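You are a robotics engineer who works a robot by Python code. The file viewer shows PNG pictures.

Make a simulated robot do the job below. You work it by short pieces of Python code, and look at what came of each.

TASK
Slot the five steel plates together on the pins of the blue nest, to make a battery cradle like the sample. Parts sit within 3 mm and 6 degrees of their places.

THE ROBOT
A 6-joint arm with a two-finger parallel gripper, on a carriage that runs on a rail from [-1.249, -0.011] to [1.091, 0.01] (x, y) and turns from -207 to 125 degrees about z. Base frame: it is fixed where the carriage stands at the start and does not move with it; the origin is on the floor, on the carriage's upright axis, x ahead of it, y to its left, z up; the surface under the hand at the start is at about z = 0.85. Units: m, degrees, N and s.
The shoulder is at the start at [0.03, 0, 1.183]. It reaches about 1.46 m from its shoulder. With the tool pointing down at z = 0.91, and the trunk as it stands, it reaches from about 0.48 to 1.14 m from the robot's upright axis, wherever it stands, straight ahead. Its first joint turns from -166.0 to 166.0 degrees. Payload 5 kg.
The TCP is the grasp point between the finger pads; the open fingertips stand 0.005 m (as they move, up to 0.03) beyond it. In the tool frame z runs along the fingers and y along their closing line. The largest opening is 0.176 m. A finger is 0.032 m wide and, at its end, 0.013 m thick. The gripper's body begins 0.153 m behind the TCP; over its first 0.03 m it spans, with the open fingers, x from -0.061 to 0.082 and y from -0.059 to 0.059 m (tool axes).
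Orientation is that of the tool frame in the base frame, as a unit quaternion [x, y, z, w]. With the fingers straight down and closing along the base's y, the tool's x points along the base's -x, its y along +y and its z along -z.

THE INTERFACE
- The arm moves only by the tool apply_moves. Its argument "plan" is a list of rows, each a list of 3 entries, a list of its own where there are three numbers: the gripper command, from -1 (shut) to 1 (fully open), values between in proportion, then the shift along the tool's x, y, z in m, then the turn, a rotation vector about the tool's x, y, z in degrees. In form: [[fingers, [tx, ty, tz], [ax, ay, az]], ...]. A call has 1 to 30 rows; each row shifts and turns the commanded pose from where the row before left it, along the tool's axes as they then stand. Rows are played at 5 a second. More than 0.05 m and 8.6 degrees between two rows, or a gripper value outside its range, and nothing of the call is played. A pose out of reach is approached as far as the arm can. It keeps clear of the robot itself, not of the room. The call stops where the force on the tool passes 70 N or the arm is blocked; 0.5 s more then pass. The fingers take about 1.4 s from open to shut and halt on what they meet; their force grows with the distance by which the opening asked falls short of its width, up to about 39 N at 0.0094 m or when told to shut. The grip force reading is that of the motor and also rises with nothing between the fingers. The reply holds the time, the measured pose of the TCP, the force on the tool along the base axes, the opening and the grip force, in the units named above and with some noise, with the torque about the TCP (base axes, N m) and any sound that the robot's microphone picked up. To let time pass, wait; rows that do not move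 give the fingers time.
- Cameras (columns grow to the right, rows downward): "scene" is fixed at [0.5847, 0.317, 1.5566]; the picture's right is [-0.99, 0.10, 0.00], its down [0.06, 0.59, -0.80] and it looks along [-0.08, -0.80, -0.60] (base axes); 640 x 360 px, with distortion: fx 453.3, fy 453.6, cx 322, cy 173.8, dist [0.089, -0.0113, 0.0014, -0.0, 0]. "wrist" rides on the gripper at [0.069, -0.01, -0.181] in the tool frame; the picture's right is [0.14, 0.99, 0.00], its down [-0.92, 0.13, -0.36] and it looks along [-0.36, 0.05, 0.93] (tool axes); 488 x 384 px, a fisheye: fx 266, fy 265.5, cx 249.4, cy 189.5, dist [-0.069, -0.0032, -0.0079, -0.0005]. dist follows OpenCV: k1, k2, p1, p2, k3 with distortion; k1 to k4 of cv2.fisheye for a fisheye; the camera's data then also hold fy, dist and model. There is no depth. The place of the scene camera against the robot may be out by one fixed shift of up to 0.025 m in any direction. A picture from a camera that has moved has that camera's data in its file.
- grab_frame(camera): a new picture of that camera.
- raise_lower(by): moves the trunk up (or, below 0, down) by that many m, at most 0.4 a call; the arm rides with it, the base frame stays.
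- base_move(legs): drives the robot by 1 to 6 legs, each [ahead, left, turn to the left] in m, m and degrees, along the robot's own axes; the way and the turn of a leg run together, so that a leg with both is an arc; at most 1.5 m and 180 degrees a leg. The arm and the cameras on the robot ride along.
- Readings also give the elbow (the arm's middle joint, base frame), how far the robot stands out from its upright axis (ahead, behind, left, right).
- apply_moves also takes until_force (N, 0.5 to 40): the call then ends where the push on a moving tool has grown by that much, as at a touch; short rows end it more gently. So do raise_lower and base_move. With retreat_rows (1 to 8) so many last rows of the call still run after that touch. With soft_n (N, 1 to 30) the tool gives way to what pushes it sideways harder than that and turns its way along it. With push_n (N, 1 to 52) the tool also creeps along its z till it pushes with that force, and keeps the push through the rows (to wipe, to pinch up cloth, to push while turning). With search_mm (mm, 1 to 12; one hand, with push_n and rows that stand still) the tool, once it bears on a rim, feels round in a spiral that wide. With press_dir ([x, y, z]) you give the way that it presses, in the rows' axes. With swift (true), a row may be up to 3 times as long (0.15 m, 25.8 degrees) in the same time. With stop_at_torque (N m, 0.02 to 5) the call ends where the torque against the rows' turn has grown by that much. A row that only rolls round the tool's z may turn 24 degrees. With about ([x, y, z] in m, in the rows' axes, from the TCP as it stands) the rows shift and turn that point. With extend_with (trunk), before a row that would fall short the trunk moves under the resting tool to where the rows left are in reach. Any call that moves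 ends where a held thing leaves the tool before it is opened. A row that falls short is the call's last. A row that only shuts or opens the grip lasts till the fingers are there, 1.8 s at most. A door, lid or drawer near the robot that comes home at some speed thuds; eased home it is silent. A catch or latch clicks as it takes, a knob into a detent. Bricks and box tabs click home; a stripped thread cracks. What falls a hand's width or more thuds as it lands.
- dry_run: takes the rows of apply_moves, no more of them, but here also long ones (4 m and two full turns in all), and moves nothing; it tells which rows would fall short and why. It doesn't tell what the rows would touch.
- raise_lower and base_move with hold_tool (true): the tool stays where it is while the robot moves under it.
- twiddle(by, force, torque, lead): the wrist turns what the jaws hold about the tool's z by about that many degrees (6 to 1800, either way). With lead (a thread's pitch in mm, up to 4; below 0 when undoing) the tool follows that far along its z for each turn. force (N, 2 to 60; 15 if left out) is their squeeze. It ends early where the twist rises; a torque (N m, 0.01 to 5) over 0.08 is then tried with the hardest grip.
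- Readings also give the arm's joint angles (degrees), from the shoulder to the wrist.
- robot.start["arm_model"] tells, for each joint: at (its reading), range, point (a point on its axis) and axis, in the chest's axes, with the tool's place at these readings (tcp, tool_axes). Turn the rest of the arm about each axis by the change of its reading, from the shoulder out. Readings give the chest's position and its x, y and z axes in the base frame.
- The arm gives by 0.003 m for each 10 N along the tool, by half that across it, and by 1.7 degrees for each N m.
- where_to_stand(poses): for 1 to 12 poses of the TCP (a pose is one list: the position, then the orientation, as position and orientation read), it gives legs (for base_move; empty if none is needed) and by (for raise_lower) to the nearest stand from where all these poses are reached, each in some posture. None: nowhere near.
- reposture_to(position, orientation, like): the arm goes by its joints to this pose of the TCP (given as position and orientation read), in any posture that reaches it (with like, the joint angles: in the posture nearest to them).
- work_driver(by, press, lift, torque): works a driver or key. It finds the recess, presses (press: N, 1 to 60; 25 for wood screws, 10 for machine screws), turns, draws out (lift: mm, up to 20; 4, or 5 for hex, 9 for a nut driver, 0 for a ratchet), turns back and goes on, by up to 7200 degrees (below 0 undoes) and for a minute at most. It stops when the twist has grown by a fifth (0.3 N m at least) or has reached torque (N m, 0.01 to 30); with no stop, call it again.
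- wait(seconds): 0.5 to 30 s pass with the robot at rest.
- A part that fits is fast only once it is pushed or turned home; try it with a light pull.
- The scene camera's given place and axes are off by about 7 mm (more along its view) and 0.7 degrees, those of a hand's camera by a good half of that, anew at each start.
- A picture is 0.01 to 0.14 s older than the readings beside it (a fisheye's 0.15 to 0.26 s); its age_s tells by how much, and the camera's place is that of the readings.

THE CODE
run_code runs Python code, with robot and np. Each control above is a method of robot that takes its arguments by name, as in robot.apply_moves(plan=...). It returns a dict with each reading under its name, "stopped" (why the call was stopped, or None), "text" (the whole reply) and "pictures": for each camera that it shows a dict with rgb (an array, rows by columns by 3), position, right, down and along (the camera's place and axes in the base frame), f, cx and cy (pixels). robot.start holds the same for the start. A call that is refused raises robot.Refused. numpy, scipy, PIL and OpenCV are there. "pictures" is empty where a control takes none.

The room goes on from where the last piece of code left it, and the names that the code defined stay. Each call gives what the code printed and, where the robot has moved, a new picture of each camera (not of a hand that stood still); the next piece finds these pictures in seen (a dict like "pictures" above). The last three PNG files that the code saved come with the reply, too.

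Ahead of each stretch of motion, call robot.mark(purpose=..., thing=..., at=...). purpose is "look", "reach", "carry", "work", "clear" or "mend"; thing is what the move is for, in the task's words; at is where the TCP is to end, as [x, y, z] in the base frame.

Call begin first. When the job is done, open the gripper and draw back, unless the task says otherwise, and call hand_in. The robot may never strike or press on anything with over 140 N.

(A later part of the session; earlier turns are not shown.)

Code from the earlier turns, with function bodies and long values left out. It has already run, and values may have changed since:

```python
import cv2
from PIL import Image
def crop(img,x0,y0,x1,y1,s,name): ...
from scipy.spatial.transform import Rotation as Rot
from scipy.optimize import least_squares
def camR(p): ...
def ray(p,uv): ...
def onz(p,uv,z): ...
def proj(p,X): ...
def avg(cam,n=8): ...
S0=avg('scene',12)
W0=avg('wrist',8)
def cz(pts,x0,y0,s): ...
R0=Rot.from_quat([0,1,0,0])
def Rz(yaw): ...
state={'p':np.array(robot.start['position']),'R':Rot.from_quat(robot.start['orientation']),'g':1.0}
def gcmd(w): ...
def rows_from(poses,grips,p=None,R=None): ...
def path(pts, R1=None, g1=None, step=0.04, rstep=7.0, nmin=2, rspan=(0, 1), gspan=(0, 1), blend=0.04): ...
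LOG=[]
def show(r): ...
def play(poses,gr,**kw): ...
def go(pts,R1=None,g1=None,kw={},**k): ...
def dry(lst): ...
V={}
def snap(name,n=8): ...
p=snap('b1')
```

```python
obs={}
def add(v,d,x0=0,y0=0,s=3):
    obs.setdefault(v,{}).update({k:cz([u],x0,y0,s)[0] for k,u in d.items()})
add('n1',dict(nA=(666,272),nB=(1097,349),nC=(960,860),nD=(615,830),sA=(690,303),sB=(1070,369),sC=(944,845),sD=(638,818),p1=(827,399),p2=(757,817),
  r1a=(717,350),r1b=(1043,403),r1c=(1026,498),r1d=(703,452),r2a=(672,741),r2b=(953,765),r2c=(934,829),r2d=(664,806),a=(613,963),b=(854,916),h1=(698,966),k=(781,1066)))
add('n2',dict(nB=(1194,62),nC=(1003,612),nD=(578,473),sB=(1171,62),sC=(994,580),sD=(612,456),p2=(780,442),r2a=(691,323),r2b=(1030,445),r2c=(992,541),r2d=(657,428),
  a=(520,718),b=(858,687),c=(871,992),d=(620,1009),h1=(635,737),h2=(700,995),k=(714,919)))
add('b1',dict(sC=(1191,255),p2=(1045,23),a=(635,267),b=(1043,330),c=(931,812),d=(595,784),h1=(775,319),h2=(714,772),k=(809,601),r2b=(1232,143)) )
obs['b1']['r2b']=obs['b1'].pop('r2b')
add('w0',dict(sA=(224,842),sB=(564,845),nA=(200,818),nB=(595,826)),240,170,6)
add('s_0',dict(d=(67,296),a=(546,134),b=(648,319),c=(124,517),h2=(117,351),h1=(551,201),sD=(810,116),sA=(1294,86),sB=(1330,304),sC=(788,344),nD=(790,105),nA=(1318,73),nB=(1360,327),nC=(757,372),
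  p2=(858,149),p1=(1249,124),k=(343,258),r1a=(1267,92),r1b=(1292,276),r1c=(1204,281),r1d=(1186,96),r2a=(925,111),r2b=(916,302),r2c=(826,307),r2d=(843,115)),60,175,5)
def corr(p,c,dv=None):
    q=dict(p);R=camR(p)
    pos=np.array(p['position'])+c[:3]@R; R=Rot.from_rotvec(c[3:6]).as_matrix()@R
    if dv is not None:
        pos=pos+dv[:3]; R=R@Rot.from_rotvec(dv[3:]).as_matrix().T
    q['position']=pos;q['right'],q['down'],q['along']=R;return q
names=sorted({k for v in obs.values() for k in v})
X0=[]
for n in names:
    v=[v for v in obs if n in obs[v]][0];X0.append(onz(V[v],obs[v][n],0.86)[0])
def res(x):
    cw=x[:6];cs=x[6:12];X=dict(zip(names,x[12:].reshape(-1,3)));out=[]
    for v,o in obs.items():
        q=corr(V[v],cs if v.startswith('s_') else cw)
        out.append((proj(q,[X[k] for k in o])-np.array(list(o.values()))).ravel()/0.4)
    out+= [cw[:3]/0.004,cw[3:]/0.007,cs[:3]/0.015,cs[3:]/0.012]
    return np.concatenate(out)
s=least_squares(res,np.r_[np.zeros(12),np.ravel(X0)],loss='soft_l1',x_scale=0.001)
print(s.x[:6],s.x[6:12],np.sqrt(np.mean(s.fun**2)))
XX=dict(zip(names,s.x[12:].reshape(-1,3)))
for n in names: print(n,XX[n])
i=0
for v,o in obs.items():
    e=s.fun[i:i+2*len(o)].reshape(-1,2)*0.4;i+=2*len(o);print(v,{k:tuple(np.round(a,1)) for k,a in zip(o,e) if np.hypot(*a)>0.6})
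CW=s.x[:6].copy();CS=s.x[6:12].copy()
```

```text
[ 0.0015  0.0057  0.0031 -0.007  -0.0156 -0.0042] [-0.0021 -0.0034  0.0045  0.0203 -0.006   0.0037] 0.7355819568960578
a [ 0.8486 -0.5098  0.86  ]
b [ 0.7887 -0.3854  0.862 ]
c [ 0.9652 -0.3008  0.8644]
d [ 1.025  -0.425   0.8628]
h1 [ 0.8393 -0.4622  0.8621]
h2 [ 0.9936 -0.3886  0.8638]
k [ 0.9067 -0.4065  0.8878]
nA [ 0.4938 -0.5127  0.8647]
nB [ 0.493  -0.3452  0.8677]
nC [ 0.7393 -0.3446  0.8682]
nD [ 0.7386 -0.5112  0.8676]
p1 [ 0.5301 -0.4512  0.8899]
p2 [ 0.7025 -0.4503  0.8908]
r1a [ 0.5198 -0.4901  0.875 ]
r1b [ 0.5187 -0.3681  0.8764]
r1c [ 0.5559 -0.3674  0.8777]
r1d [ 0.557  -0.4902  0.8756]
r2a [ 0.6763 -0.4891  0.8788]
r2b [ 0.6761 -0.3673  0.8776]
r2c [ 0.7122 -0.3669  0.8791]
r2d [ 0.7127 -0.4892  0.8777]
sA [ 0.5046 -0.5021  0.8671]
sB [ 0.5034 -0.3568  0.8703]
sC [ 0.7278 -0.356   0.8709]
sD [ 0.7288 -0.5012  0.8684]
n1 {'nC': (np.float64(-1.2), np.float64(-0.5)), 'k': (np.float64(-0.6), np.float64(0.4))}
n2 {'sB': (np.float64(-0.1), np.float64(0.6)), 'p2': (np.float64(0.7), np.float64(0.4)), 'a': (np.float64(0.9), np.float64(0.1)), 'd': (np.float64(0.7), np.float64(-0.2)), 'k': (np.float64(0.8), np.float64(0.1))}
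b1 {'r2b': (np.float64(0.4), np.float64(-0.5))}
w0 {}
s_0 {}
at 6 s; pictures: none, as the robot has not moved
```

```python
from scipy.ndimage import map_coordinates, gaussian_filter
def T2(x,y,yaw,z=0):
    R=Rot.from_euler('z',yaw,degrees=True).as_matrix();t=np.array([x,y,z])
    return lambda P: np.array(P,float)@R.T+t
def seg(a,b,n,m=0.08):
    a=np.array(a,float);b=np.array(b,float);t=np.linspace(m,1-m,n)[:,None]
    d=(b-a)/np.linalg.norm(b-a);return a+(b-a)*t,np.tile(d,(n,1))
def circ(c,r,n,a0=0,a1=360):
    t=np.radians(np.linspace(a0,a1,n,endpoint=False));return np.array(c)+r*np.c_[np.cos(t),np.sin(t),0*t],np.c_[-np.sin(t),np.cos(t),0*t]
def find_edges(p,q,X,D,rng=2.0,pol=0,minG=4,ch=None):
    # p: picture, q: corrected camera. returns found points, normals, ok
    u=proj(q,X);t=proj(q,X+D*1e-4)-u;t/=np.linalg.norm(t,axis=1)[:,None];n=np.c_[-t[:,1],t[:,0]]
    s=np.arange(-rng-1,rng+1.001,0.1);img=p['img'];H,W=img.shape[:2]
    if 'co' not in p:
        from scipy.ndimage import spline_filter
        p['co']=[spline_filter(img[...,c],3) for c in range(3)]
    prof=np.zeros((len(u),len(s),3))
    for o in(-1,0,1):
        P=u[:,None,:]+n[:,None,:]*s[None,:,None]+t[:,None,:]*o*0.7
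        for c in range(3): prof[...,c]+=map_coordinates(p['co'][c],[P[...,1],P[...,0]],order=3,prefilter=False,mode='nearest')/3
    g=(prof[:,10:]-prof[:,:-10]);sg=s[5:-5]
    if ch is not None: G=g@np.array(ch,float); G=np.abs(G) if pol==0 else G*pol
    else: G=np.linalg.norm(g,axis=2)/np.sqrt(3)*(1 if pol==0 else (np.sign(g.sum(2))==pol))
    i=np.argmax(G[:,5:-5],1)+5;k=np.arange(len(u))
    a,b,c=G[k,i-3],G[k,i],G[k,i+3];den=a-2*b+c
    off=sg[i]+0.3*0.5*(a-c)/np.where(np.abs(den)<1e-9,-1e-9,den)
    ok=(b>minG)&(i>5)&(i<len(sg)-6)&(den<0)&(u[:,0]>4)&(u[:,0]<W-5)&(u[:,1]>4)&(u[:,1]<H-5)
    return u+n*off[:,None],n,ok
def rect(x0,x1,y0,y1,z,n=(10,10),m=0.08):
    c=[(x0,y0,z),(x1,y0,z),(x1,y1,z),(x0,y1,z)]
    return [seg(c[i],c[(i+1)%4],n[i%2],m) for i in range(4)]
def xf(edges,x,y,yaw,z=0):
    R=Rot.from_euler('z',yaw,degrees=True).as_matrix();t=np.array([x,y,z]);return [(X@R.T+t,D@R.T) for X,D in edges]
PM=dict(px=0.907,py=-0.4054,pyaw=25.6,pz=0.862,L=0.196,W=0.138,hx1=-0.0855,hx2=0.0855,hy=-0.0215,hr=0.005,
        sy=0.051,sw=0.004,s1a=-0.05,s1b=-0.018,s2a=0.028,s2b=0.05,
        nx=0.616,ny=-0.4284,nyaw=0.2,nz=0.867,NL=0.246,NW=0.167,rz=0.877,r0=0.060,r1=0.0968,rw=0.061)
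# initial slot values from picked points
q=corr(V['b1'],CW);pts=onz(q,cz([[671,411],[662,503],[649,636],[646,684],[972,452],[957,540],[926,664],[917,710]],0,0,3),0.862)
print((pts-[PM['px'],PM['py'],0])@Rot.from_euler('z',PM['pyaw'],degrees=True).as_matrix())
def plate_edges(m,z=0):
    E={}
    for i,e in enumerate(rect(-m['L']/2,m['L']/2,-m['W']/2,m['W']/2,z,(24,18),0.04)):E['po%d'%i]=e
    E['h1']=circ((m['hx1'],m['hy'],z),m['hr'],12);E['h2']=circ((m['hx2'],m['hy'],z),m['hr'],12)
    for sn,sg in(('m',-1),('p',1)):
        for j,(a,b) in enumerate(((m['s1a'],m['s1b']),(m['s2a'],m['s2b']))):
            R_=rect(a,b,sg*m['sy']-m['sw']/2,sg*m['sy']+m['sw']/2,z,(6,1),0.15)
            for i,(X,D) in enumerate(R_):
                if i%2: X=np.array([[X[0,0],sg*m['sy'],z]])
                E['s%s%d_%d'%(sn,j,i)]=(X,D)
    return E
def nest_edges(m):
    E={}
    for i,e in enumerate(rect(-m['NL']/2,m['NL']/2,-m['NW']/2,m['NW']/2,m['nz'],(24,18),0.04)):E['no%d'%i]=e
    for i,e in enumerate(rect(-m['r1'],-m['r0'],-m['rw'],m['rw'],m['rz'],(5,14))):E['ra%d'%i]=e
    for i,e in enumerate(rect(m['r0'],m['r1'],-m['rw'],m['rw'],m['rz'],(5,14))):E['rb%d'%i]=e
    return E
def world(m):
    E=plate_edges(m);E=dict(zip(E,xf(E.values(),m['px'],m['py'],m['pyaw'],m['pz'])))
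    N=nest_edges(m);E.update(dict(zip(N,xf(N.values(),m['nx'],m['ny'],m['nyaw']))));return E
def overlay(p,q,E,name,box=None,s=4,found=None):
    H,W=p['rgb'].shape[:2];x0,y0,x1,y1=box or (0,0,W,H)
    im=cv2.resize(p['rgb'][y0:y1,x0:x1],None,fx=s,fy=s,interpolation=cv2.INTER_CUBIC)
    for X,D in E.values():
        for u in proj(q,X):
            if np.all(np.abs(u)<2000): cv2.circle(im,tuple(np.round(((u-[x0,y0]+.5)*s-.5)*16).astype(int)),20,(255,0,0),-1,cv2.LINE_AA,4)
    if found is not None:
        for u in found: cv2.circle(im,tuple(np.round(((u-[x0,y0]+.5)*s-.5)*16).astype(int)),16,(0,255,0),-1,cv2.LINE_AA,4)
    Image.fromarray(im).save(name)
overlay(V['b1'],corr(V['b1'],CW),world(PM),'a.png',(170,0,430,290))
overlay(V['n1'],corr(V['n1'],CW),world(PM),'b.png',(170,70,400,370))
```

```text
[[-0.0512 -0.0513  0.862 ]
 [-0.0197 -0.0511  0.862 ]
 [ 0.0299 -0.0513  0.862 ]
 [ 0.0496 -0.051   0.862 ]
 [-0.0511  0.0511  0.862 ]
 [-0.0192  0.052   0.862 ]
 [ 0.0298  0.051   0.862 ]
 [ 0.0497  0.052   0.862 ]]
at 6 s; pictures: a.png, b.png
```

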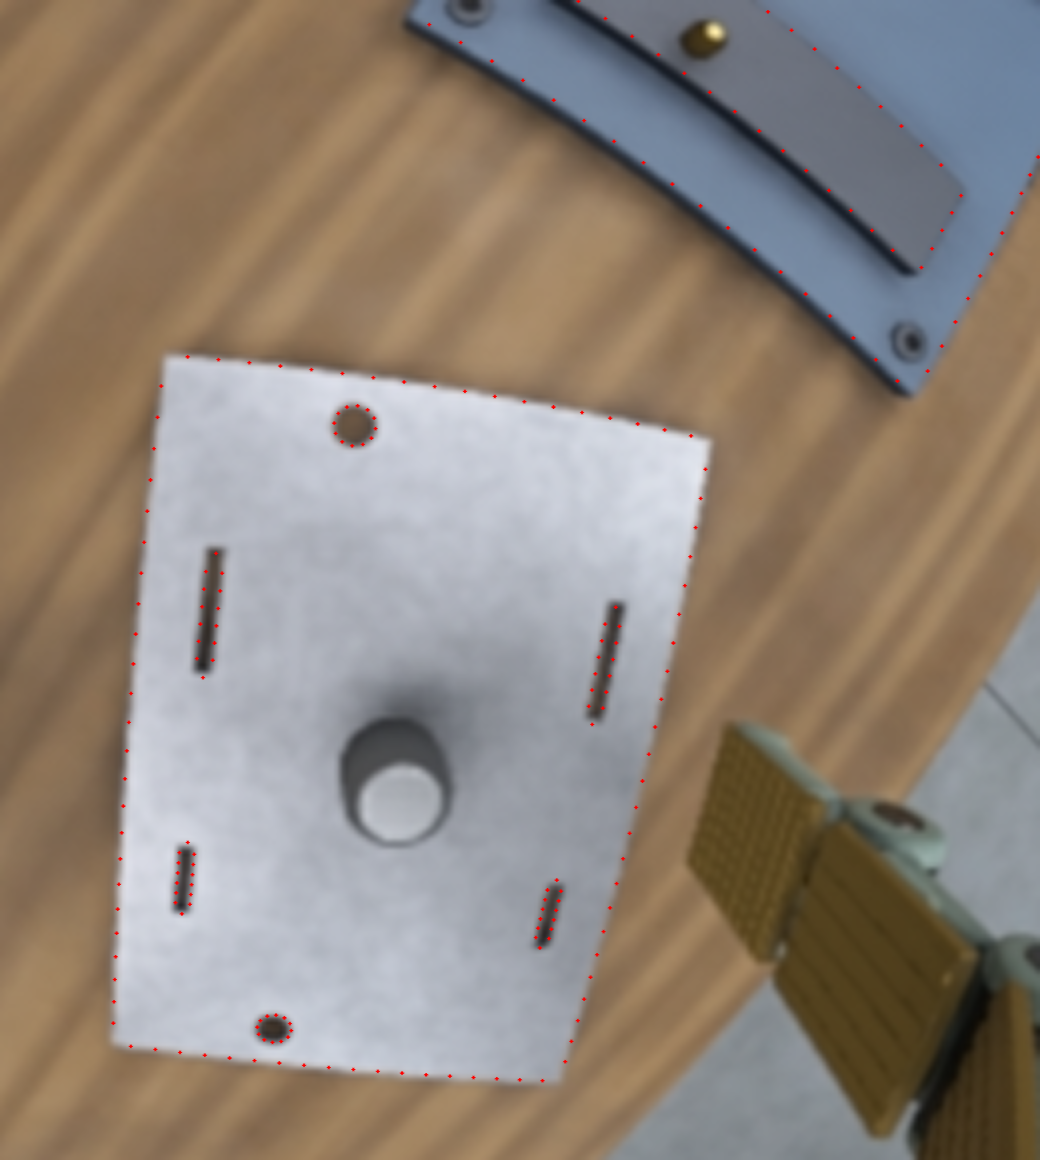

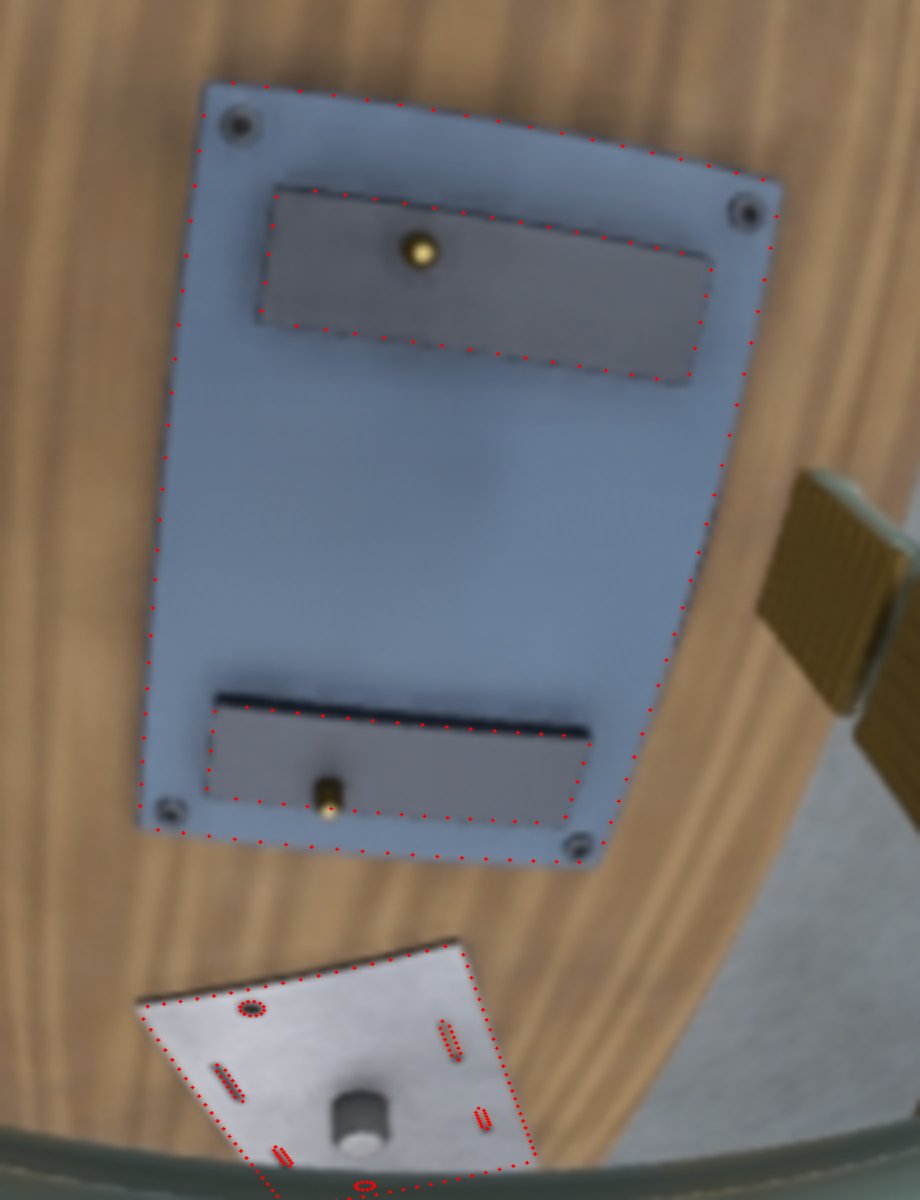

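```python
PM.update(s1a=-0.051,s1b=-0.0195,s2a=0.03,s2b=0.05,sy=0.0513)
DV={}
def cam(v): return corr(V[v],CS if v.startswith('s_') else CW,DV.get(v))
GR=(1/3,1/3,1/3)
def spec0(v,k,q,X,D):
    if k.startswith('po'): return dict(pol=-1,ch=(0,0.3,0.7),minG=8)
    if k[0] in 'hs':
        if v in('n1','s_0'): return None
        return dict(pol=1,ch=GR,minG=8,rng=1.5)
    if k.startswith('no'): return dict(pol=-1,ch=(0,0,1),minG=5)
    if k[0]=='r':
        nrm=np.cross(D[0],[0,0,1]);c=q['position']-X[len(X)//2]
        if nrm@c/c[2]>0.35: return dict(pol=-1,ch=GR,minG=6,rng=1.5)
        return dict(pol=1,ch=(-1,0,1),minG=3,rng=1.5)
def gather(views,E,spec,mask=None):
    M=[]
    for v,keys in views.items():
        q=cam(v)
        for k,(X,D) in E.items():
            if not any(k.startswith(a) for a in keys): continue
            sp=spec(v,k,q,X,D)
            if sp is None: continue
            u,n,ok=find_edges(V[v],q,X,D,**sp)
            if not v.startswith('s_'): ok&=(np.hypot(u[:,0]-249,u[:,1]-190)<235)&(u[:,1]<350)
            if mask: ok&=mask(v,k,u)
            if ok.any(): M.append((v,k,np.where(ok)[0],u[ok],n[ok]))
    return M
def fit(m,free,views,wf,spec,cams=True,sdv=(0.0003,0.001),it=3,mask=None,prior={},verbose=True,dvs=None):
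    global CW,CS
    m=dict(m);wv=[v for v in views if not v.startswith('s_')] if dvs is None else dvs
    if sdv is None: wv=[]
    for _ in range(it):
        M=gather(views,wf(m),spec,mask)
        def un(x):
            mm=dict(m);mm.update(zip(free,x));i=len(free)
            cw,cs=(x[i:i+6],x[i+6:i+12]) if cams else (CW,CS);i+=12*cams
            dv=dict(DV);dv.update({v:x[i+6*j:i+6*j+6] for j,v in enumerate(wv)});return mm,cw,cs,dv
        def rs(x,parts=False):
            mm,cw,cs,dv=un(x);E=wf(mm);Q={v:corr(V[v],cs if v.startswith('s_') else cw,dv.get(v)) for v in views}
            o=[((proj(Q[v],E[k][0][ix])-u)*n).sum(1)/0.25 for v,k,ix,u,n in M]
            if parts: return o
            if cams: o+=[cw[:3]/0.004,cw[3:]/0.007,cs[:3]/0.015,cs[3:]/0.012]
            for v in wv: o+=[dv[v][:3]/sdv[0],dv[v][3:]/sdv[1]]
            o.append([(mm[k]-a)/b for k,(a,b) in prior.items()])
            return np.concatenate(o)
        x0=np.r_[[m[k] for k in free],np.r_[CW,CS] if cams else [],np.ravel([DV.get(v,np.zeros(6)) for v in wv])]
        s=least_squares(rs,x0,loss='soft_l1',x_scale='jac')
        m,cw,cs,dv=un(s.x);CW,CS=cw.copy(),cs.copy();DV.update(dv)
    sd=np.sqrt(np.diag(np.linalg.pinv(s.jac.T@s.jac)))
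    if verbose:
        print(' '.join('%s=%.4f(%.4f)'%(k,m[k],e) for k,e in zip(free,sd)))
        if cams: print('CW',CW,sd[len(free):len(free)+6],'\nCS',CS)
        o=rs(s.x,True)
        for v in views:
            e=[a for a,b in zip(o,M) if b[0]==v]
            if e: print(v,'n',sum(map(len,e)),'rms px %.2f'%(np.sqrt(np.mean(np.concatenate(e)**2))*.25),DV.get(v),{b[1]:round(float(a.mean()*.25),2) for a,b in zip(o,M) if b[0]==v and abs(a.mean())>1.2})
    return m,M
views={'w0':['no0','no2','no3','ra'],'n1':['no','r','po'],'n2':['no','r','po','h','s'],'b1':['no1','no2','rb','po','h','s'],'s_0':['no','r','po']}
PM,M=fit(PM,list(PM),views,world,spec0,it=4)
```

```text
px=0.9052(0.0023) py=-0.4119(0.0022) pyaw=25.5864(0.1220) pz=0.8574(0.0041) L=0.2002(0.0005) W=0.1402(0.0003) hx1=-0.0871(0.0003) hx2=0.0871(0.0003) hy=-0.0220(0.0001) hr=0.0050(0.0001) sy=0.0521(0.0001) sw=0.0042(0.0001) s1a=-0.0523(0.0003) s1b=-0.0199(0.0002) s2a=0.0298(0.0003) s2b=0.0503(0.0003) nx=0.6107(0.0023) ny=-0.4357(0.0021) nyaw=0.4316(0.1198) nz=0.8638(0.0041) NL=0.2488(0.0006) NW=0.1681(0.0004) rz=0.8739(0.0041) r0=0.0598(0.0002) r1=0.0982(0.0002) rw=0.0620(0.0002)
CW [-0.0003  0.0002  0.001  -0.0111 -0.0048  0.0012] [0.0022 0.0027 0.0039 0.0011 0.0012 0.002 ] 
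CS [ 0.0003 -0.0113  0.      0.0244 -0.0094  0.0111]
w0 n 96 rms px 0.31 [ 0.0001  0.      0.0002  0.0006 -0.0029 -0.0005] {'ra0': -0.85}
n1 n 208 rms px 0.24 [-0.0002 -0.0001 -0.0002 -0.0051  0.0006  0.0004] {'ra0': -0.32, 'ra3': -0.42}
n2 n 289 rms px 0.16 [ 0.0002  0.0002 -0.0016 -0.      0.0005  0.0011] {}
b1 n 218 rms px 0.18 [-0.0001 -0.0001  0.0007  0.0004  0.0003 -0.0009] {'sp0_3': -0.38, 'sp1_3': -0.43}
s_0 n 240 rms px 0.37 None {'no0': -0.49, 'ra0': 0.66, 'rb0': 0.65, 'rb3': -0.32}
at 6 s; pictures: none, as the robot has not moved
```

```python
Rt0=Rot.from_quat(robot.start['orientation']).as_matrix();pw=robot.start['pictures']['wrist']
camT=Rt0.T@(pw['position']-np.array(robot.start['position']));camA=camR(pw)@Rt0
print(camT,camA)
def tool_of(p):
    U,_,Vt=np.linalg.svd(camR(p).T@camA);R=U@Vt
    return p['position']-R@camT,Rot.from_matrix(R)
def rpy(R): return (R*R0.inv()).as_euler('xyz',degrees=True).round(2)
for r,v in zip(LOG,['n1','n2','b1']):
    print(v,'cmd',V[v]['cmd'][0],'read',r['position'],rpy(Rot.from_quat(r['orientation'])))
    for p in(r['pictures']['wrist'],V[v]):
        t,R=tool_of(p);print('    ',t,rpy(R),p['age_s'])
t,R=tool_of(seen['wrist']);print(t,rpy(R))
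t,R=tool_of(V['w0']);print(t,rpy(R))
def tri(o):
    A=np.zeros((3,3));b=np.zeros(3)
    for v,u in o.items():
        q=cam(v);d=ray(q,u)[0];w=(0.3 if v.startswith('s_') else 1)**2;P=(np.eye(3)-np.outer(d,d))*w;A+=P;b+=P@q['position']
    X=np.linalg.solve(A,b);return X,{v:(proj(cam(v),X)[0]-u).round(2) for v,u in o.items()}
for k in('k','p1','p2'): print(k,tri({v:o[k] for v,o in obs.items() if k in o}))
crop(V['n2']['rgb'],215,275,265,325,16,'a.png');crop(V['s_0']['rgb'],110,215,150,250,20,'b.png');crop(V['s_0']['rgb'],220,190,325,220,12,'c.png')
```

```text
[ 0.069  -0.0111 -0.181 ] [[ 0.1391  0.9903 -0.0012]
 [-0.9233  0.1292 -0.3618]
 [-0.3581  0.0514  0.9323]]
n1 cmd [ 0.56  -0.48   0.975] read [0.5577, -0.4795, 0.9748] [-0.11  0.34 -0.  ]
Traceback (most recent call last):
  File "code10", line 11, in <module>
    for p in(r['pictures']['wrist'],V[v]):
             ~~~~~~~~~~~~~^^^^^^^^^
KeyError: 'wrist'
at 6 s; pictures: none, as the robot has not moved
```

```python
for r,v in zip(LOG,['n1','n2','b1']):
    print(v,'cmd',V[v]['cmd'][0],'read',r['position'],rpy(Rot.from_quat(r['orientation'])),r['pictures'].keys())
    t,R=tool_of(V[v]);print('    ',t,rpy(R))
t,R=tool_of(seen['wrist']);print(t,rpy(R))
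t,R=tool_of(V['w0']);print(t,rpy(R))
for i in range(3):
    t,R=tool_of(robot.grab_frame(camera='wrist')['pictures']['wrist']);print(t,rpy(R))
def tri(o):
    A=np.zeros((3,3));b=np.zeros(3)
    for v,u in o.items():
        q=cam(v);d=ray(q,u)[0];w=(0.3 if v.startswith('s_') else 1)**2;P=(np.eye(3)-np.outer(d,d))*w;A+=P;b+=P@q['position']
    X=np.linalg.solve(A,b);return X,{v:(proj(cam(v),X)[0]-u).round(2) for v,u in o.items()}
for k in('k','p1','p2'): print(k,tri({v:o[k] for v,o in obs.items() if k in o}))
print(LOG[-1]['text'])
crop(V['n2']['rgb'],215,275,265,325,16,'a.png');crop(V['s_0']['rgb'],110,215,150,250,20,'b.png');crop(V['s_0']['rgb'],220,190,325,220,12,'c.png')
```

```text
n1 cmd [ 0.56  -0.48   0.975] read [0.5577, -0.4795, 0.9748] [-0.11  0.34 -0.  ] dict_keys([])
     [ 0.5588 -0.4783  0.9742] [-0.05  0.42 -0.08]
n2 cmd [ 0.72  -0.46   0.955] read [0.72, -0.4603, 0.9538] [ 0.12  0.1  10.78] dict_keys([])
     [ 0.7195 -0.4601  0.9539] [ 0.14  0.03 10.77]
b1 cmd [ 0.895 -0.445  0.94 ] read [0.8936, -0.4461, 0.9394] [ 0.26  0.65 24.82] dict_keys([])
     [ 0.8904 -0.4446  0.9385] [ 0.17  0.54 24.83]
[ 0.8904 -0.4446  0.9385] [ 0.17  0.54 24.83]
[ 0.1169 -0.6299  1.1149] [ 0.  0. -0.]
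[ 0.8904 -0.4446  0.9385] [ 0.17  0.54 24.83]
[ 0.8904 -0.4446  0.9385] [ 0.17  0.54 24.83]
[ 0.8904 -0.4446  0.9385] [ 0.17  0.54 24.83]
k (array([ 0.9053, -0.4118,  0.8811]), {'n1': array([-0.41,  0.23]), 'n2': array([ 0.5 , -0.12]), 'b1': array([-0.04, -0.11]), 's_0': array([-0.15,  1.13])})
p1 (array([ 0.5237, -0.4583,  0.8874]), {'n1': array([-0.02,  0.02]), 's_0': array([ 0.04, -0.01])})
p2 (array([ 0.6977, -0.457 ,  0.8874]), {'n1': array([-0.21, -0.07]), 'n2': array([0.28, 0.22]), 'b1': array([ 0.  , -0.03]), 's_0': array([-0.06, -0.08])})
t: 6.0
position: [0.8936, -0.4461, 0.9394]
orientation: [-0.215, 0.977, 0.001, -0.006]
wrist_force: [-0.2, -0.1, 0.1]
ft_torque: [0.03, -0.01, -0.02]
opening: 0.1506
grip_force: 0.0
joint angles: [27.2, 56.2, 0.0, 69.0, -0.5, 55.3, -51.7]
elbow: [0.535, -0.2586, 1.5074]
joints allow a turn about the tool's z of: [220.0, -120.0]
trunk travel left (down, up): [-0.15, 0.2]
robot x, y, heading: [-0.0031, 0.0007, -0.1]
stands out: [1.322, 1.48, 0.345, 0.547]
chest position: [-0.0, -0.0003, 1.1836]
chest axes: [[1.0, -0.0001, 0.0002], [0.0001, 1.0, 0.0001], [-0.0002, -0.0001, 1.0]]
at 6 s; pictures: a.png, b.png, c.png
```

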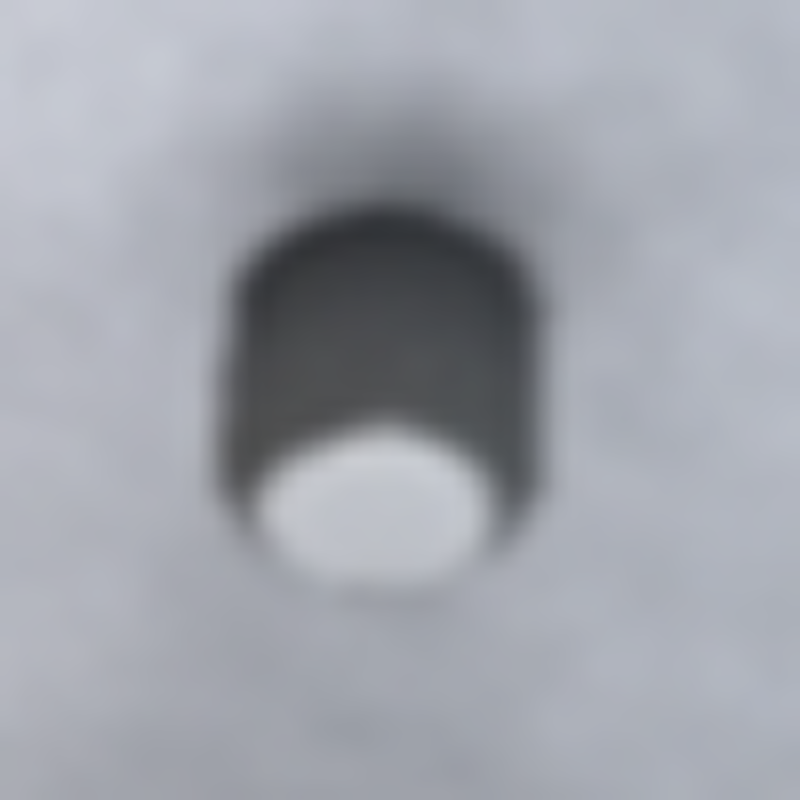

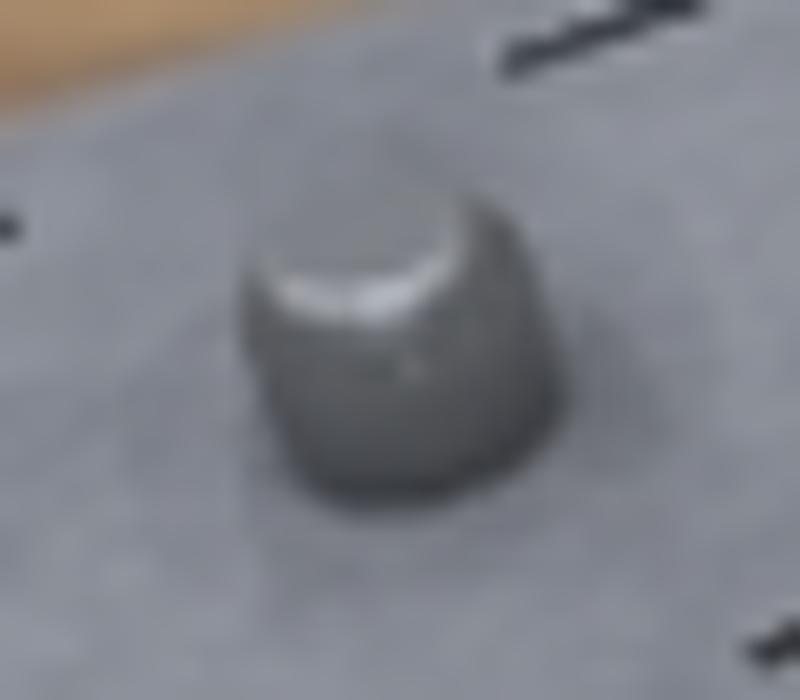

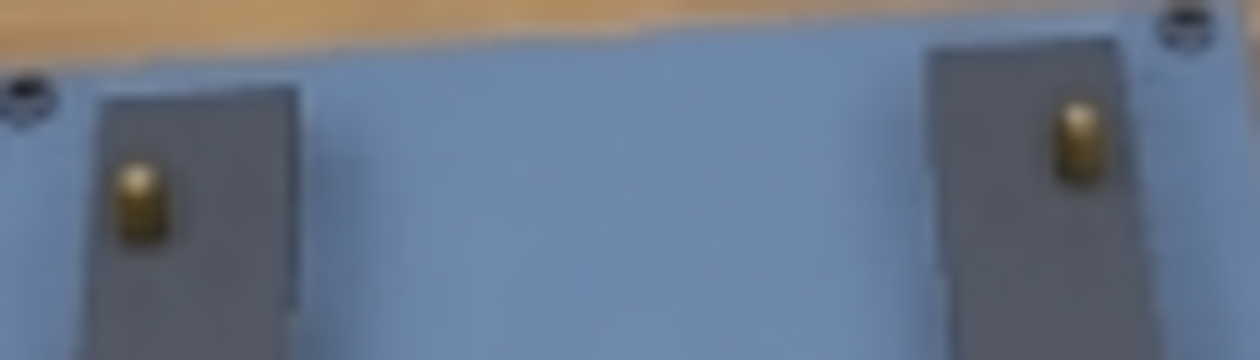

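```python
for i in range(3):
    r=robot.wait(seconds=0.5);print(r['t'],r['position'],r['orientation'],rpy(Rot.from_quat(r['orientation'])),r['joint angles'],r['chest position'],r['wrist_force'])
    p=robot.grab_frame(camera='wrist')['pictures']['wrist'];t,R=tool_of(p);print('   ',t,rpy(R))
    sh=cv2.phaseCorrelate(V['b1']['img'][60:290,180:370,1].astype(np.float32),p['rgb'][60:290,180:370,1].astype(np.float32));print(sh)
```

```text
6.5 [0.8931, -0.4458, 0.9392] [-0.214, 0.977, -0.001, -0.002] [-0.06  0.25 24.71] [27.2, 55.9, 0.0, 69.7, -0.3, 54.5, -51.9] [0.0003, -0.0002, 1.1836] [-0.1, 0.4, 0.5]
    [ 0.8916 -0.4447  0.94  ] [-0.    0.16 24.74]
((1.3736941768396633, -1.4033698956634595), 0.6504902657535341)
7.0 [0.8932, -0.4459, 0.9393] [-0.214, 0.977, -0.001, -0.001] [-0.09  0.14 24.71] [27.3, 55.9, 0.0, 69.7, -0.3, 54.4, -51.9] [0.0003, -0.0002, 1.1836] [0.3, 0.5, 0.3]
    [ 0.8916 -0.4447  0.9401] [-0.02  0.13 24.73]
((1.6394952406583343, -1.4522368788409494), 0.5150235528747241)
7.5 [0.8932, -0.4459, 0.9393] [-0.214, 0.977, -0.001, -0.001] [-0.09  0.14 24.71] [27.2, 55.9, 0.0, 69.7, -0.3, 54.4, -51.9] [0.0003, -0.0002, 1.1836] [-0.1, 0.9, 0.1]
    [ 0.8917 -0.4447  0.9401] [-0.02  0.13 24.73]
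((1.601364977493418, -1.4633784780214114), 0.4998406206154161)
at 7 s; pictures: scene, wrist
```

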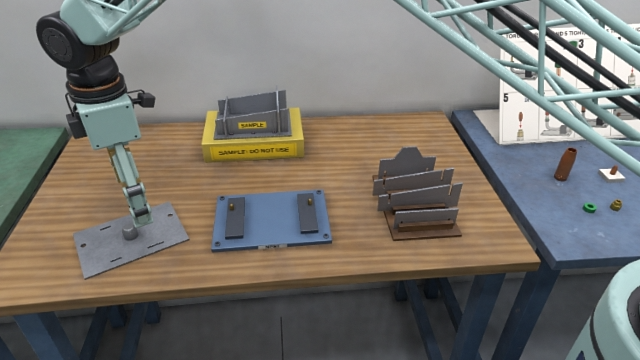

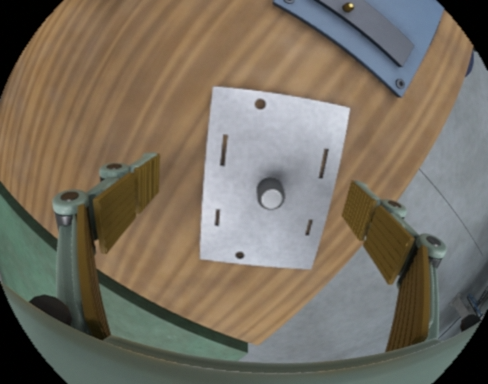

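```python
def snap(name,n=8,wait=0.5):
    if wait: r=robot.wait(seconds=wait)
    else: r=LAST['r']
    LAST['r']=r
    p=avg('wrist',n);p['read']=(np.array(r['position']),Rot.from_quat(r['orientation']));p['cmd']=(state['p'].copy(),state['R']);p['open']=r['opening']
    V[name]=p;V['s_'+name]=avg('scene',n);t,R=tool_of(p)
    print(name,'cmd',state['p'],'read',r['position'],rpy(p['read'][1]),'cam-tool',t,rpy(R),'F',r['wrist_force'],'T',r['ft_torque'],'open',r['opening']);return p
LAST={'r':r}
p=snap('b2',wait=0)
def toolcam(c=None):
    q=dict(V['w0']);q['position']=camT.copy();q['right'],q['down'],q['along']=camA;return corr(q,CW if c is None else c)
tc=toolcam()
for nm,w,L,Rr in(('open',0.1762,[(420,467),(420,594),(348,651),(333,512)],[(1113,563),(1078,665),(1143,746),(1190,628)]),('150',0.1506,[(478,461),(477,583),(416,641),(405,517)],[(1058,542),(1026,642),(1085,722),(1128,602)])):
    for sg,P in((-1,L),(1,Rr)):
        d=ray(tc,cz(P,0,0,3));o=tc['position'];print(nm,sg,(o+d*((sg*w/2-o[1])/d[:,1])[:,None]).round(4).tolist())
crop(V['w0']['rgb'],85,140,165,240,10,'a.png');crop(V['n1']['rgb'],345,175,425,275,10,'b.png')
```

```text
b2 cmd [ 0.895 -0.445  0.94 ] read [0.8932, -0.4459, 0.9393] [-0.09  0.14 24.71] cam-tool [ 0.8917 -0.4447  0.9401] [-0.02  0.13 24.73] F [-0.1, 0.9, 0.1] T [0.0, -0.01, 0.0] open 0.1506
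open -1 [[0.0152, -0.0881, 0.0066], [-0.0206, -0.0881, 0.007], [-0.0153, -0.0881, -0.0392], [0.0179, -0.0881, -0.0426]]
open 1 [[0.0197, 0.0881, -0.01], [-0.0099, 0.0881, -0.0081], [-0.0089, 0.0881, -0.05], [0.0204, 0.0881, -0.051]]
150 -1 [[0.0155, -0.0753, 0.0175], [-0.0207, -0.0753, 0.0203], [-0.0161, -0.0753, -0.0277], [0.0153, -0.0753, -0.0326]]
150 1 [[0.0203, 0.0753, -0.0011], [-0.0091, 0.0753, 0.0014], [-0.0081, 0.0753, -0.042], [0.0214, 0.0753, -0.043]]
at 7 s; pictures: a.png, b.png
```

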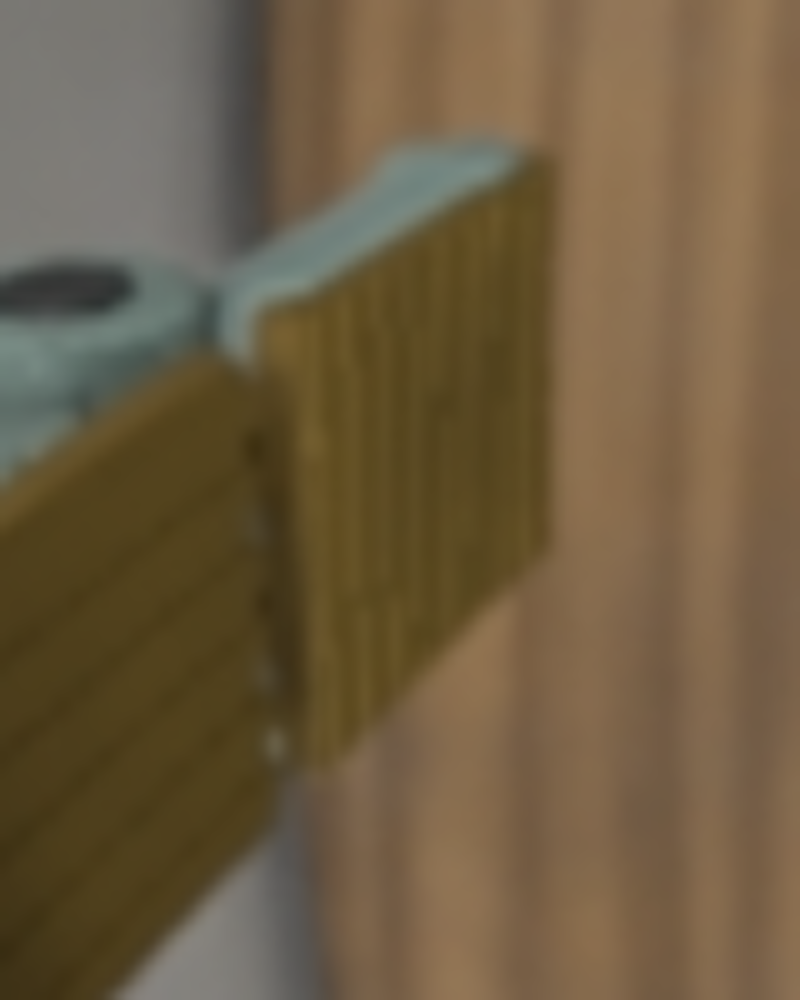

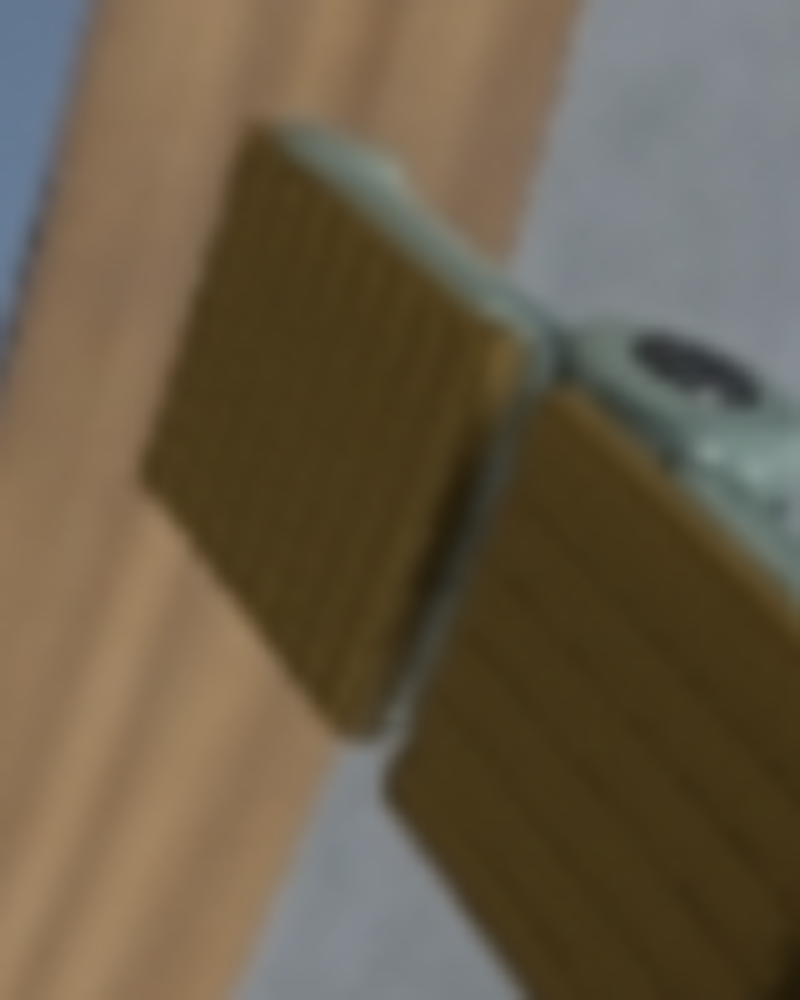

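```python
FT={'o':(0.1762,np.r_[cz([(555,155),(552,545)],85,140,10),cz([(252,122),(138,472)],345,175,10)]),'m':(0.1506,cz([(478,461),(477,583),(1058,542),(1026,642)],0,0,3))}
def finger_res(cw,mm):
    tc=toolcam(cw);o=[]
    for k,(w,U) in FT.items():
        z=mm['zt_'+k];h=mm['fw'];X=[(h,-w/2,z),(-h,-w/2,z),(h,w/2,z),(-h,w/2,z)]
        o.append((proj(tc,X)-U).ravel()/0.6)
    return np.concatenate(o)
SDV={'n1':(0.002,0.004),'n2':(0.002,0.004),'b1':(0.002,0.004)}
def fit(m,free,views,wf,spec,cams=True,sdv=(0.0006,0.001),it=3,mask=None,prior={},verbose=True,dvs=None,extra=None):
    global CW,CS
    m=dict(m);wv=[v for v in views if not v.startswith('s_')] if dvs is None else dvs
    if sdv is None: wv=[]
    for _ in range(it):
        M=gather(views,wf(m),spec,mask)
        def un(x):
            mm=dict(m);mm.update(zip(free,x));i=len(free)
            cw,cs=(x[i:i+6],x[i+6:i+12]) if cams else (CW,CS);i+=12*cams
            dv=dict(DV);dv.update({v:x[i+6*j:i+6*j+6] for j,v in enumerate(wv)});return mm,cw,cs,dv
        def rs(x,parts=False):
            mm,cw,cs,dv=un(x);E=wf(mm);Q={v:corr(V[v],cs if v.startswith('s_') else cw,dv.get(v)) for v in views}
            o=[((proj(Q[v],E[k][0][ix])-u)*n).sum(1)/0.25 for v,k,ix,u,n in M]
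            if parts: return o
            o=[np.sign(a)*np.sqrt(2*(np.sqrt(1+a*a)-1)) for a in o]
            if cams: o+=[cw[:3]/0.004,cw[3:]/0.007,cs[:3]/0.015,cs[3:]/0.012]
            for v in wv: a,b=SDV.get(v,sdv);o+=[dv[v][:3]/a,dv[v][3:]/b]
            o.append([(mm[k]-a)/b for k,(a,b) in prior.items()])
            if extra: o.append(extra(cw,mm))
            return np.concatenate(o)
        x0=np.r_[[m[k] for k in free],np.r_[CW,CS] if cams else [],np.ravel([DV.get(v,np.zeros(6)) for v in wv])]
        s=least_squares(rs,x0,x_scale='jac',max_nfev=25)
        m,cw,cs,dv=un(s.x);CW,CS=cw.copy(),cs.copy();DV.update(dv)
    sd=np.sqrt(np.diag(np.linalg.pinv(s.jac.T@s.jac)))
    if verbose:
        print(' '.join('%s=%.4f(%.4f)'%(k,m[k],e) for k,e in zip(free,sd)))
        if cams: print('CW',CW,sd[len(free):len(free)+6],'\nCS',CS)
        o=rs(s.x,True)
        for v in views:
            e=[a for a,b in zip(o,M) if b[0]==v]
            if e: print(v,'n',sum(map(len,e)),'rms px %.2f'%(np.sqrt(np.mean(np.concatenate(e)**2))*.25),DV.get(v),{b[1]:round(float(a.mean()*.25),2) for a,b in zip(o,M) if b[0]==v and abs(a.mean())>1.2})
    return m,M
PM.update(zt_o=0.005,zt_m=0.0145,fw=0.016)
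views['b2']=views['b1']
pr={'zt_o':(0.005,0.002),'fw':(0.016,0.0005)}
PM,M=fit(PM,list(PM),views,world,spec0,it=3,extra=finger_res,prior=pr)
print(finger_res(CW,PM)*0.6,toolcam()['position'])
for k in('k','p1','p2'): print(k,tri({v:o[k] for v,o in obs.items() if k in o}))
```

```text
px=0.9082(0.0007) py=-0.4147(0.0006) pyaw=25.6386(0.0773) pz=0.8534(0.0019) L=0.2003(0.0003) W=0.1403(0.0002) hx1=-0.0872(0.0002) hx2=0.0871(0.0002) hy=-0.0221(0.0001) hr=0.0051(0.0000) sy=0.0521(0.0001) sw=0.0043(0.0001) s1a=-0.0524(0.0002) s1b=-0.0200(0.0002) s2a=0.0296(0.0002) s2b=0.0503(0.0002) nx=0.6136(0.0005) ny=-0.4388(0.0005) nyaw=0.5062(0.0778) nz=0.8597(0.0019) NL=0.2489(0.0004) NW=0.1682(0.0003) rz=0.8699(0.0019) r0=0.0599(0.0001) r1=0.0982(0.0002) rw=0.0620(0.0001) zt_o=0.0035(0.0018) zt_m=0.0126(0.0019) fw=0.0158(0.0002)
CW [-0.0035 -0.0012  0.0062 -0.0051 -0.0015  0.0023] [0.0003 0.0007 0.0017 0.0011 0.0013 0.0012] 
CS [-0.0019 -0.0093  0.0044  0.024  -0.0083  0.0114]
w0 n 96 rms px 0.31 [-0.0001  0.0005  0.0005  0.001  -0.0004  0.0001] {'ra0': -0.88}
n1 n 208 rms px 0.25 [ 0.0017 -0.      0.0011 -0.0031  0.0065  0.0016] {'ra0': -0.31, 'ra3': -0.51}
n2 n 289 rms px 0.17 [ 0.0016  0.0002 -0.0002  0.0005  0.0071  0.0022] {'sm0_3': 0.31}
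b1 n 218 rms px 0.17 [ 0.0008 -0.0009  0.0019  0.0015  0.0069  0.0001] {}
s_0 n 240 rms px 0.37 None {'no0': -0.52, 'ra0': 0.68, 'rb0': 0.65, 'rb3': -0.33}
b2 n 217 rms px 0.16 [-0.0003 -0.0004 -0.0008 -0.0011 -0.0011  0.0007] {}
[ 0.0495 -0.2214  0.1619  0.0087 -0.2186 -0.3059  0.179   0.3651  0.5258  0.3173 -0.3559 -1.9729 -0.572  -0.0232  0.0846  2.1003] [ 0.0674 -0.0144 -0.1748]
k (array([ 0.9083, -0.4146,  0.8771]), {'n1': array([-0.44,  0.21]), 'n2': array([ 0.48, -0.12]), 'b1': array([ 0.02, -0.06]), 's_0': array([-0.15,  1.12])})
p1 (array([ 0.5266, -0.4615,  0.8833]), {'n1': array([-0.02,  0.02]), 's_0': array([ 0.04, -0.01])})
p2 (array([ 0.7006, -0.46  ,  0.8834]), {'n1': array([-0.23, -0.08]), 'n2': array([0.25, 0.22]), 'b1': array([ 0.05, -0.  ]), 's_0': array([-0.07, -0.07])})
at 7 s; pictures: none, as the robot has not moved
```

```python
robot.mark(purpose='reach',thing='steel base plate (by its knob)',at=[0.909,-0.4147,0.887])
r=go([[0.9095,-0.4145,0.925],[0.9095,-0.4145,0.8875]],R1=Rz(25.5),g1=gcmd(0.05),step=0.012,gspan=(0,0.7),blend=0.02)
p=snap('b3')
overlay(p,cam('b3'),world(PM),'a.png',(110,40,420,340),3)
crop(V['s_b3']['rgb'],70,170,200,285,7,'b.png')
```

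```text
t 9.3 pos [0.9073, -0.4159, 0.8884] rpy [-0.25 -0.06 25.18] F [0.9, -0.1, -0.1] T [-0.03, -0.04, -0.01] open 0.05 gf 0.2 stop None
    ['joint angles: [25.3, 58.5, 0.0, 70.7, -0.2, 50.6, -50.4]', "joints allow a turn about the tool's z of: [220.0, -120.0]"]
b3 cmd [ 0.9095 -0.4145  0.8875] read [0.9072, -0.4159, 0.8883] [-0.25 -0.06 25.18] cam-tool [ 0.9082 -0.4157  0.8879] [-0.34 -0.06 25.14] F [-0.7, 0.0, -1.1] T [0.0, -0.03, -0.01] open 0.05
at 10 s; pictures: scene, wrist, a.png, b.png
```

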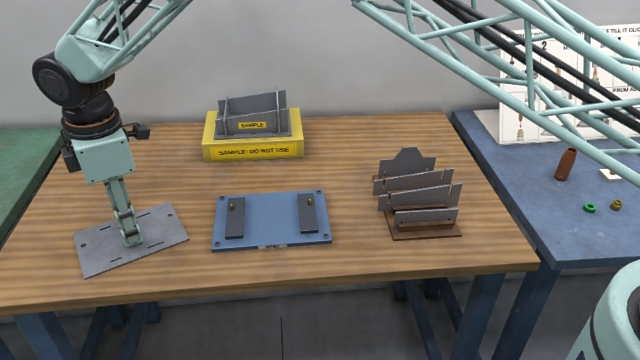

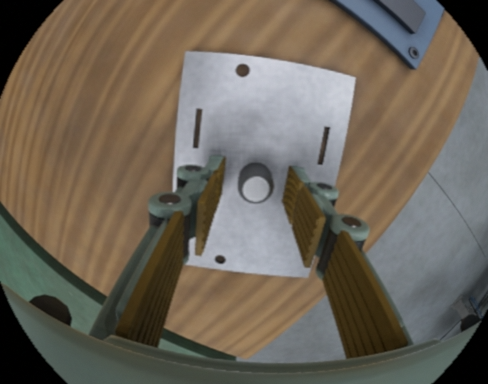

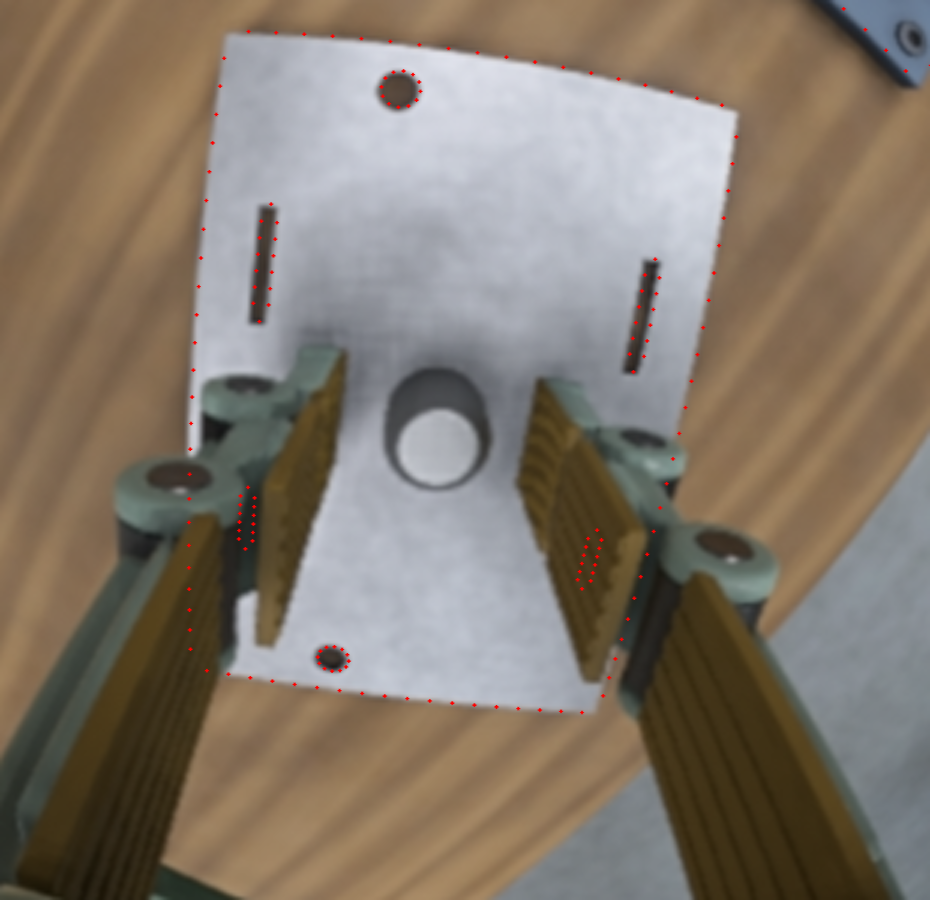

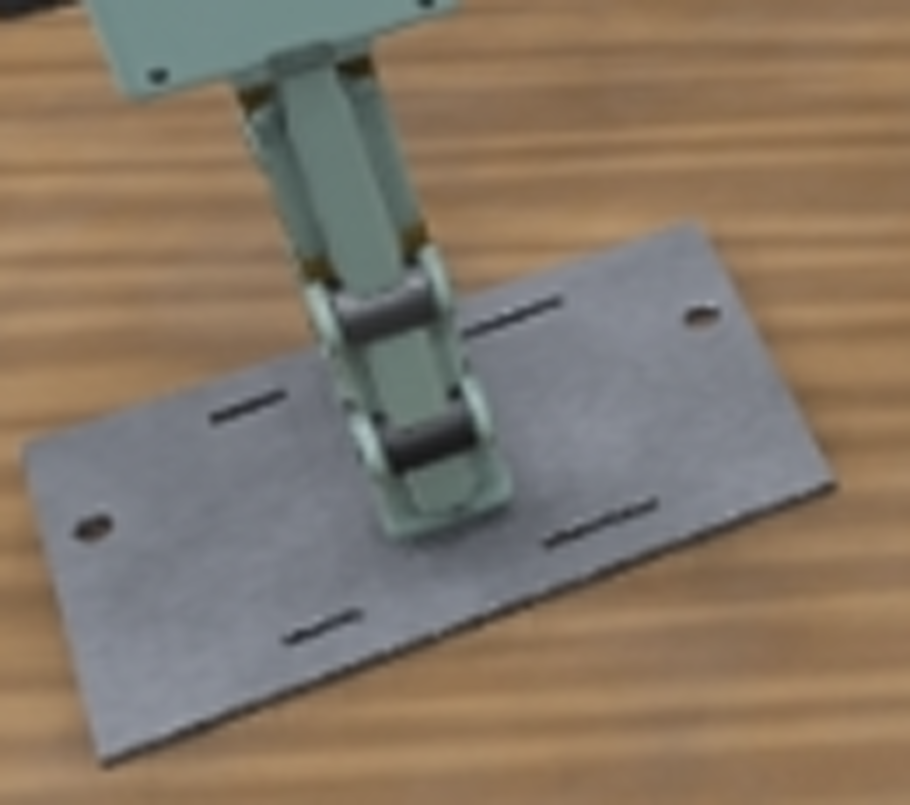

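```python
def grip(g,n=1):
    return play([(state['p'].copy(),state['R'])]*n,[g]*n)
r=grip(-1)
robot.mark(purpose='carry',thing='steel base plate onto the pins of the blue nest',at=[0.6136,-0.4388,0.908])
if r['opening']>0.018:
    r=go([[0.9095,-0.4145,0.945],[0.66,-0.436,0.945],[0.6145,-0.4388,0.934]],R1=Rz(0.3),step=0.03,rspan=(0.15,0.9),blend=0.04)
    p=snap('c1',wait=1.0)
    crop(p['rgb'],110,20,420,320,3,'a.png');crop(V['s_c1']['rgb'],200,150,345,260,7,'b.png')
```

```text
t 10.5 pos [0.9084, -0.4156, 0.8876] rpy [-0.04  0.36 25.54] F [1.0, 0.9, 0.3] T [-0.05, 0.04, 0.06] open 0.0279 gf 38.8 stop None
    ['mean force: [0.15, 0.02, 0.17]', 'joint angles: [25.2, 58.7, 0.0, 70.3, -0.4, 51.0, -50.5]', "joints allow a turn about the tool's z of: [220.0, -120.0]"]
t 13.6 pos [0.6134, -0.4394, 0.9344] rpy [-0.11 -0.11  0.34] F [-0.6, -0.2, -10.9] T [0.0, 0.1, -0.01] open 0.0279 gf 39.2 stop None
    ['joint angles: [37.0, 40.1, 0.0, 109.5, -0.1, 30.2, -37.2]', "joints allow a turn about the tool's z of: [210.0, -130.0]"]
c1 cmd [ 0.6145 -0.4388  0.934 ] read [0.6134, -0.4397, 0.9341] [0.   0.11 0.23] cam-tool [ 0.6133 -0.4388  0.9331] [-0.1   0.02  0.27] F [-0.1, 0.2, -11.2] T [0.01, 0.03, 0.01] open 0.0279
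at 15 s; pictures: scene, wrist, a.png, b.png
```

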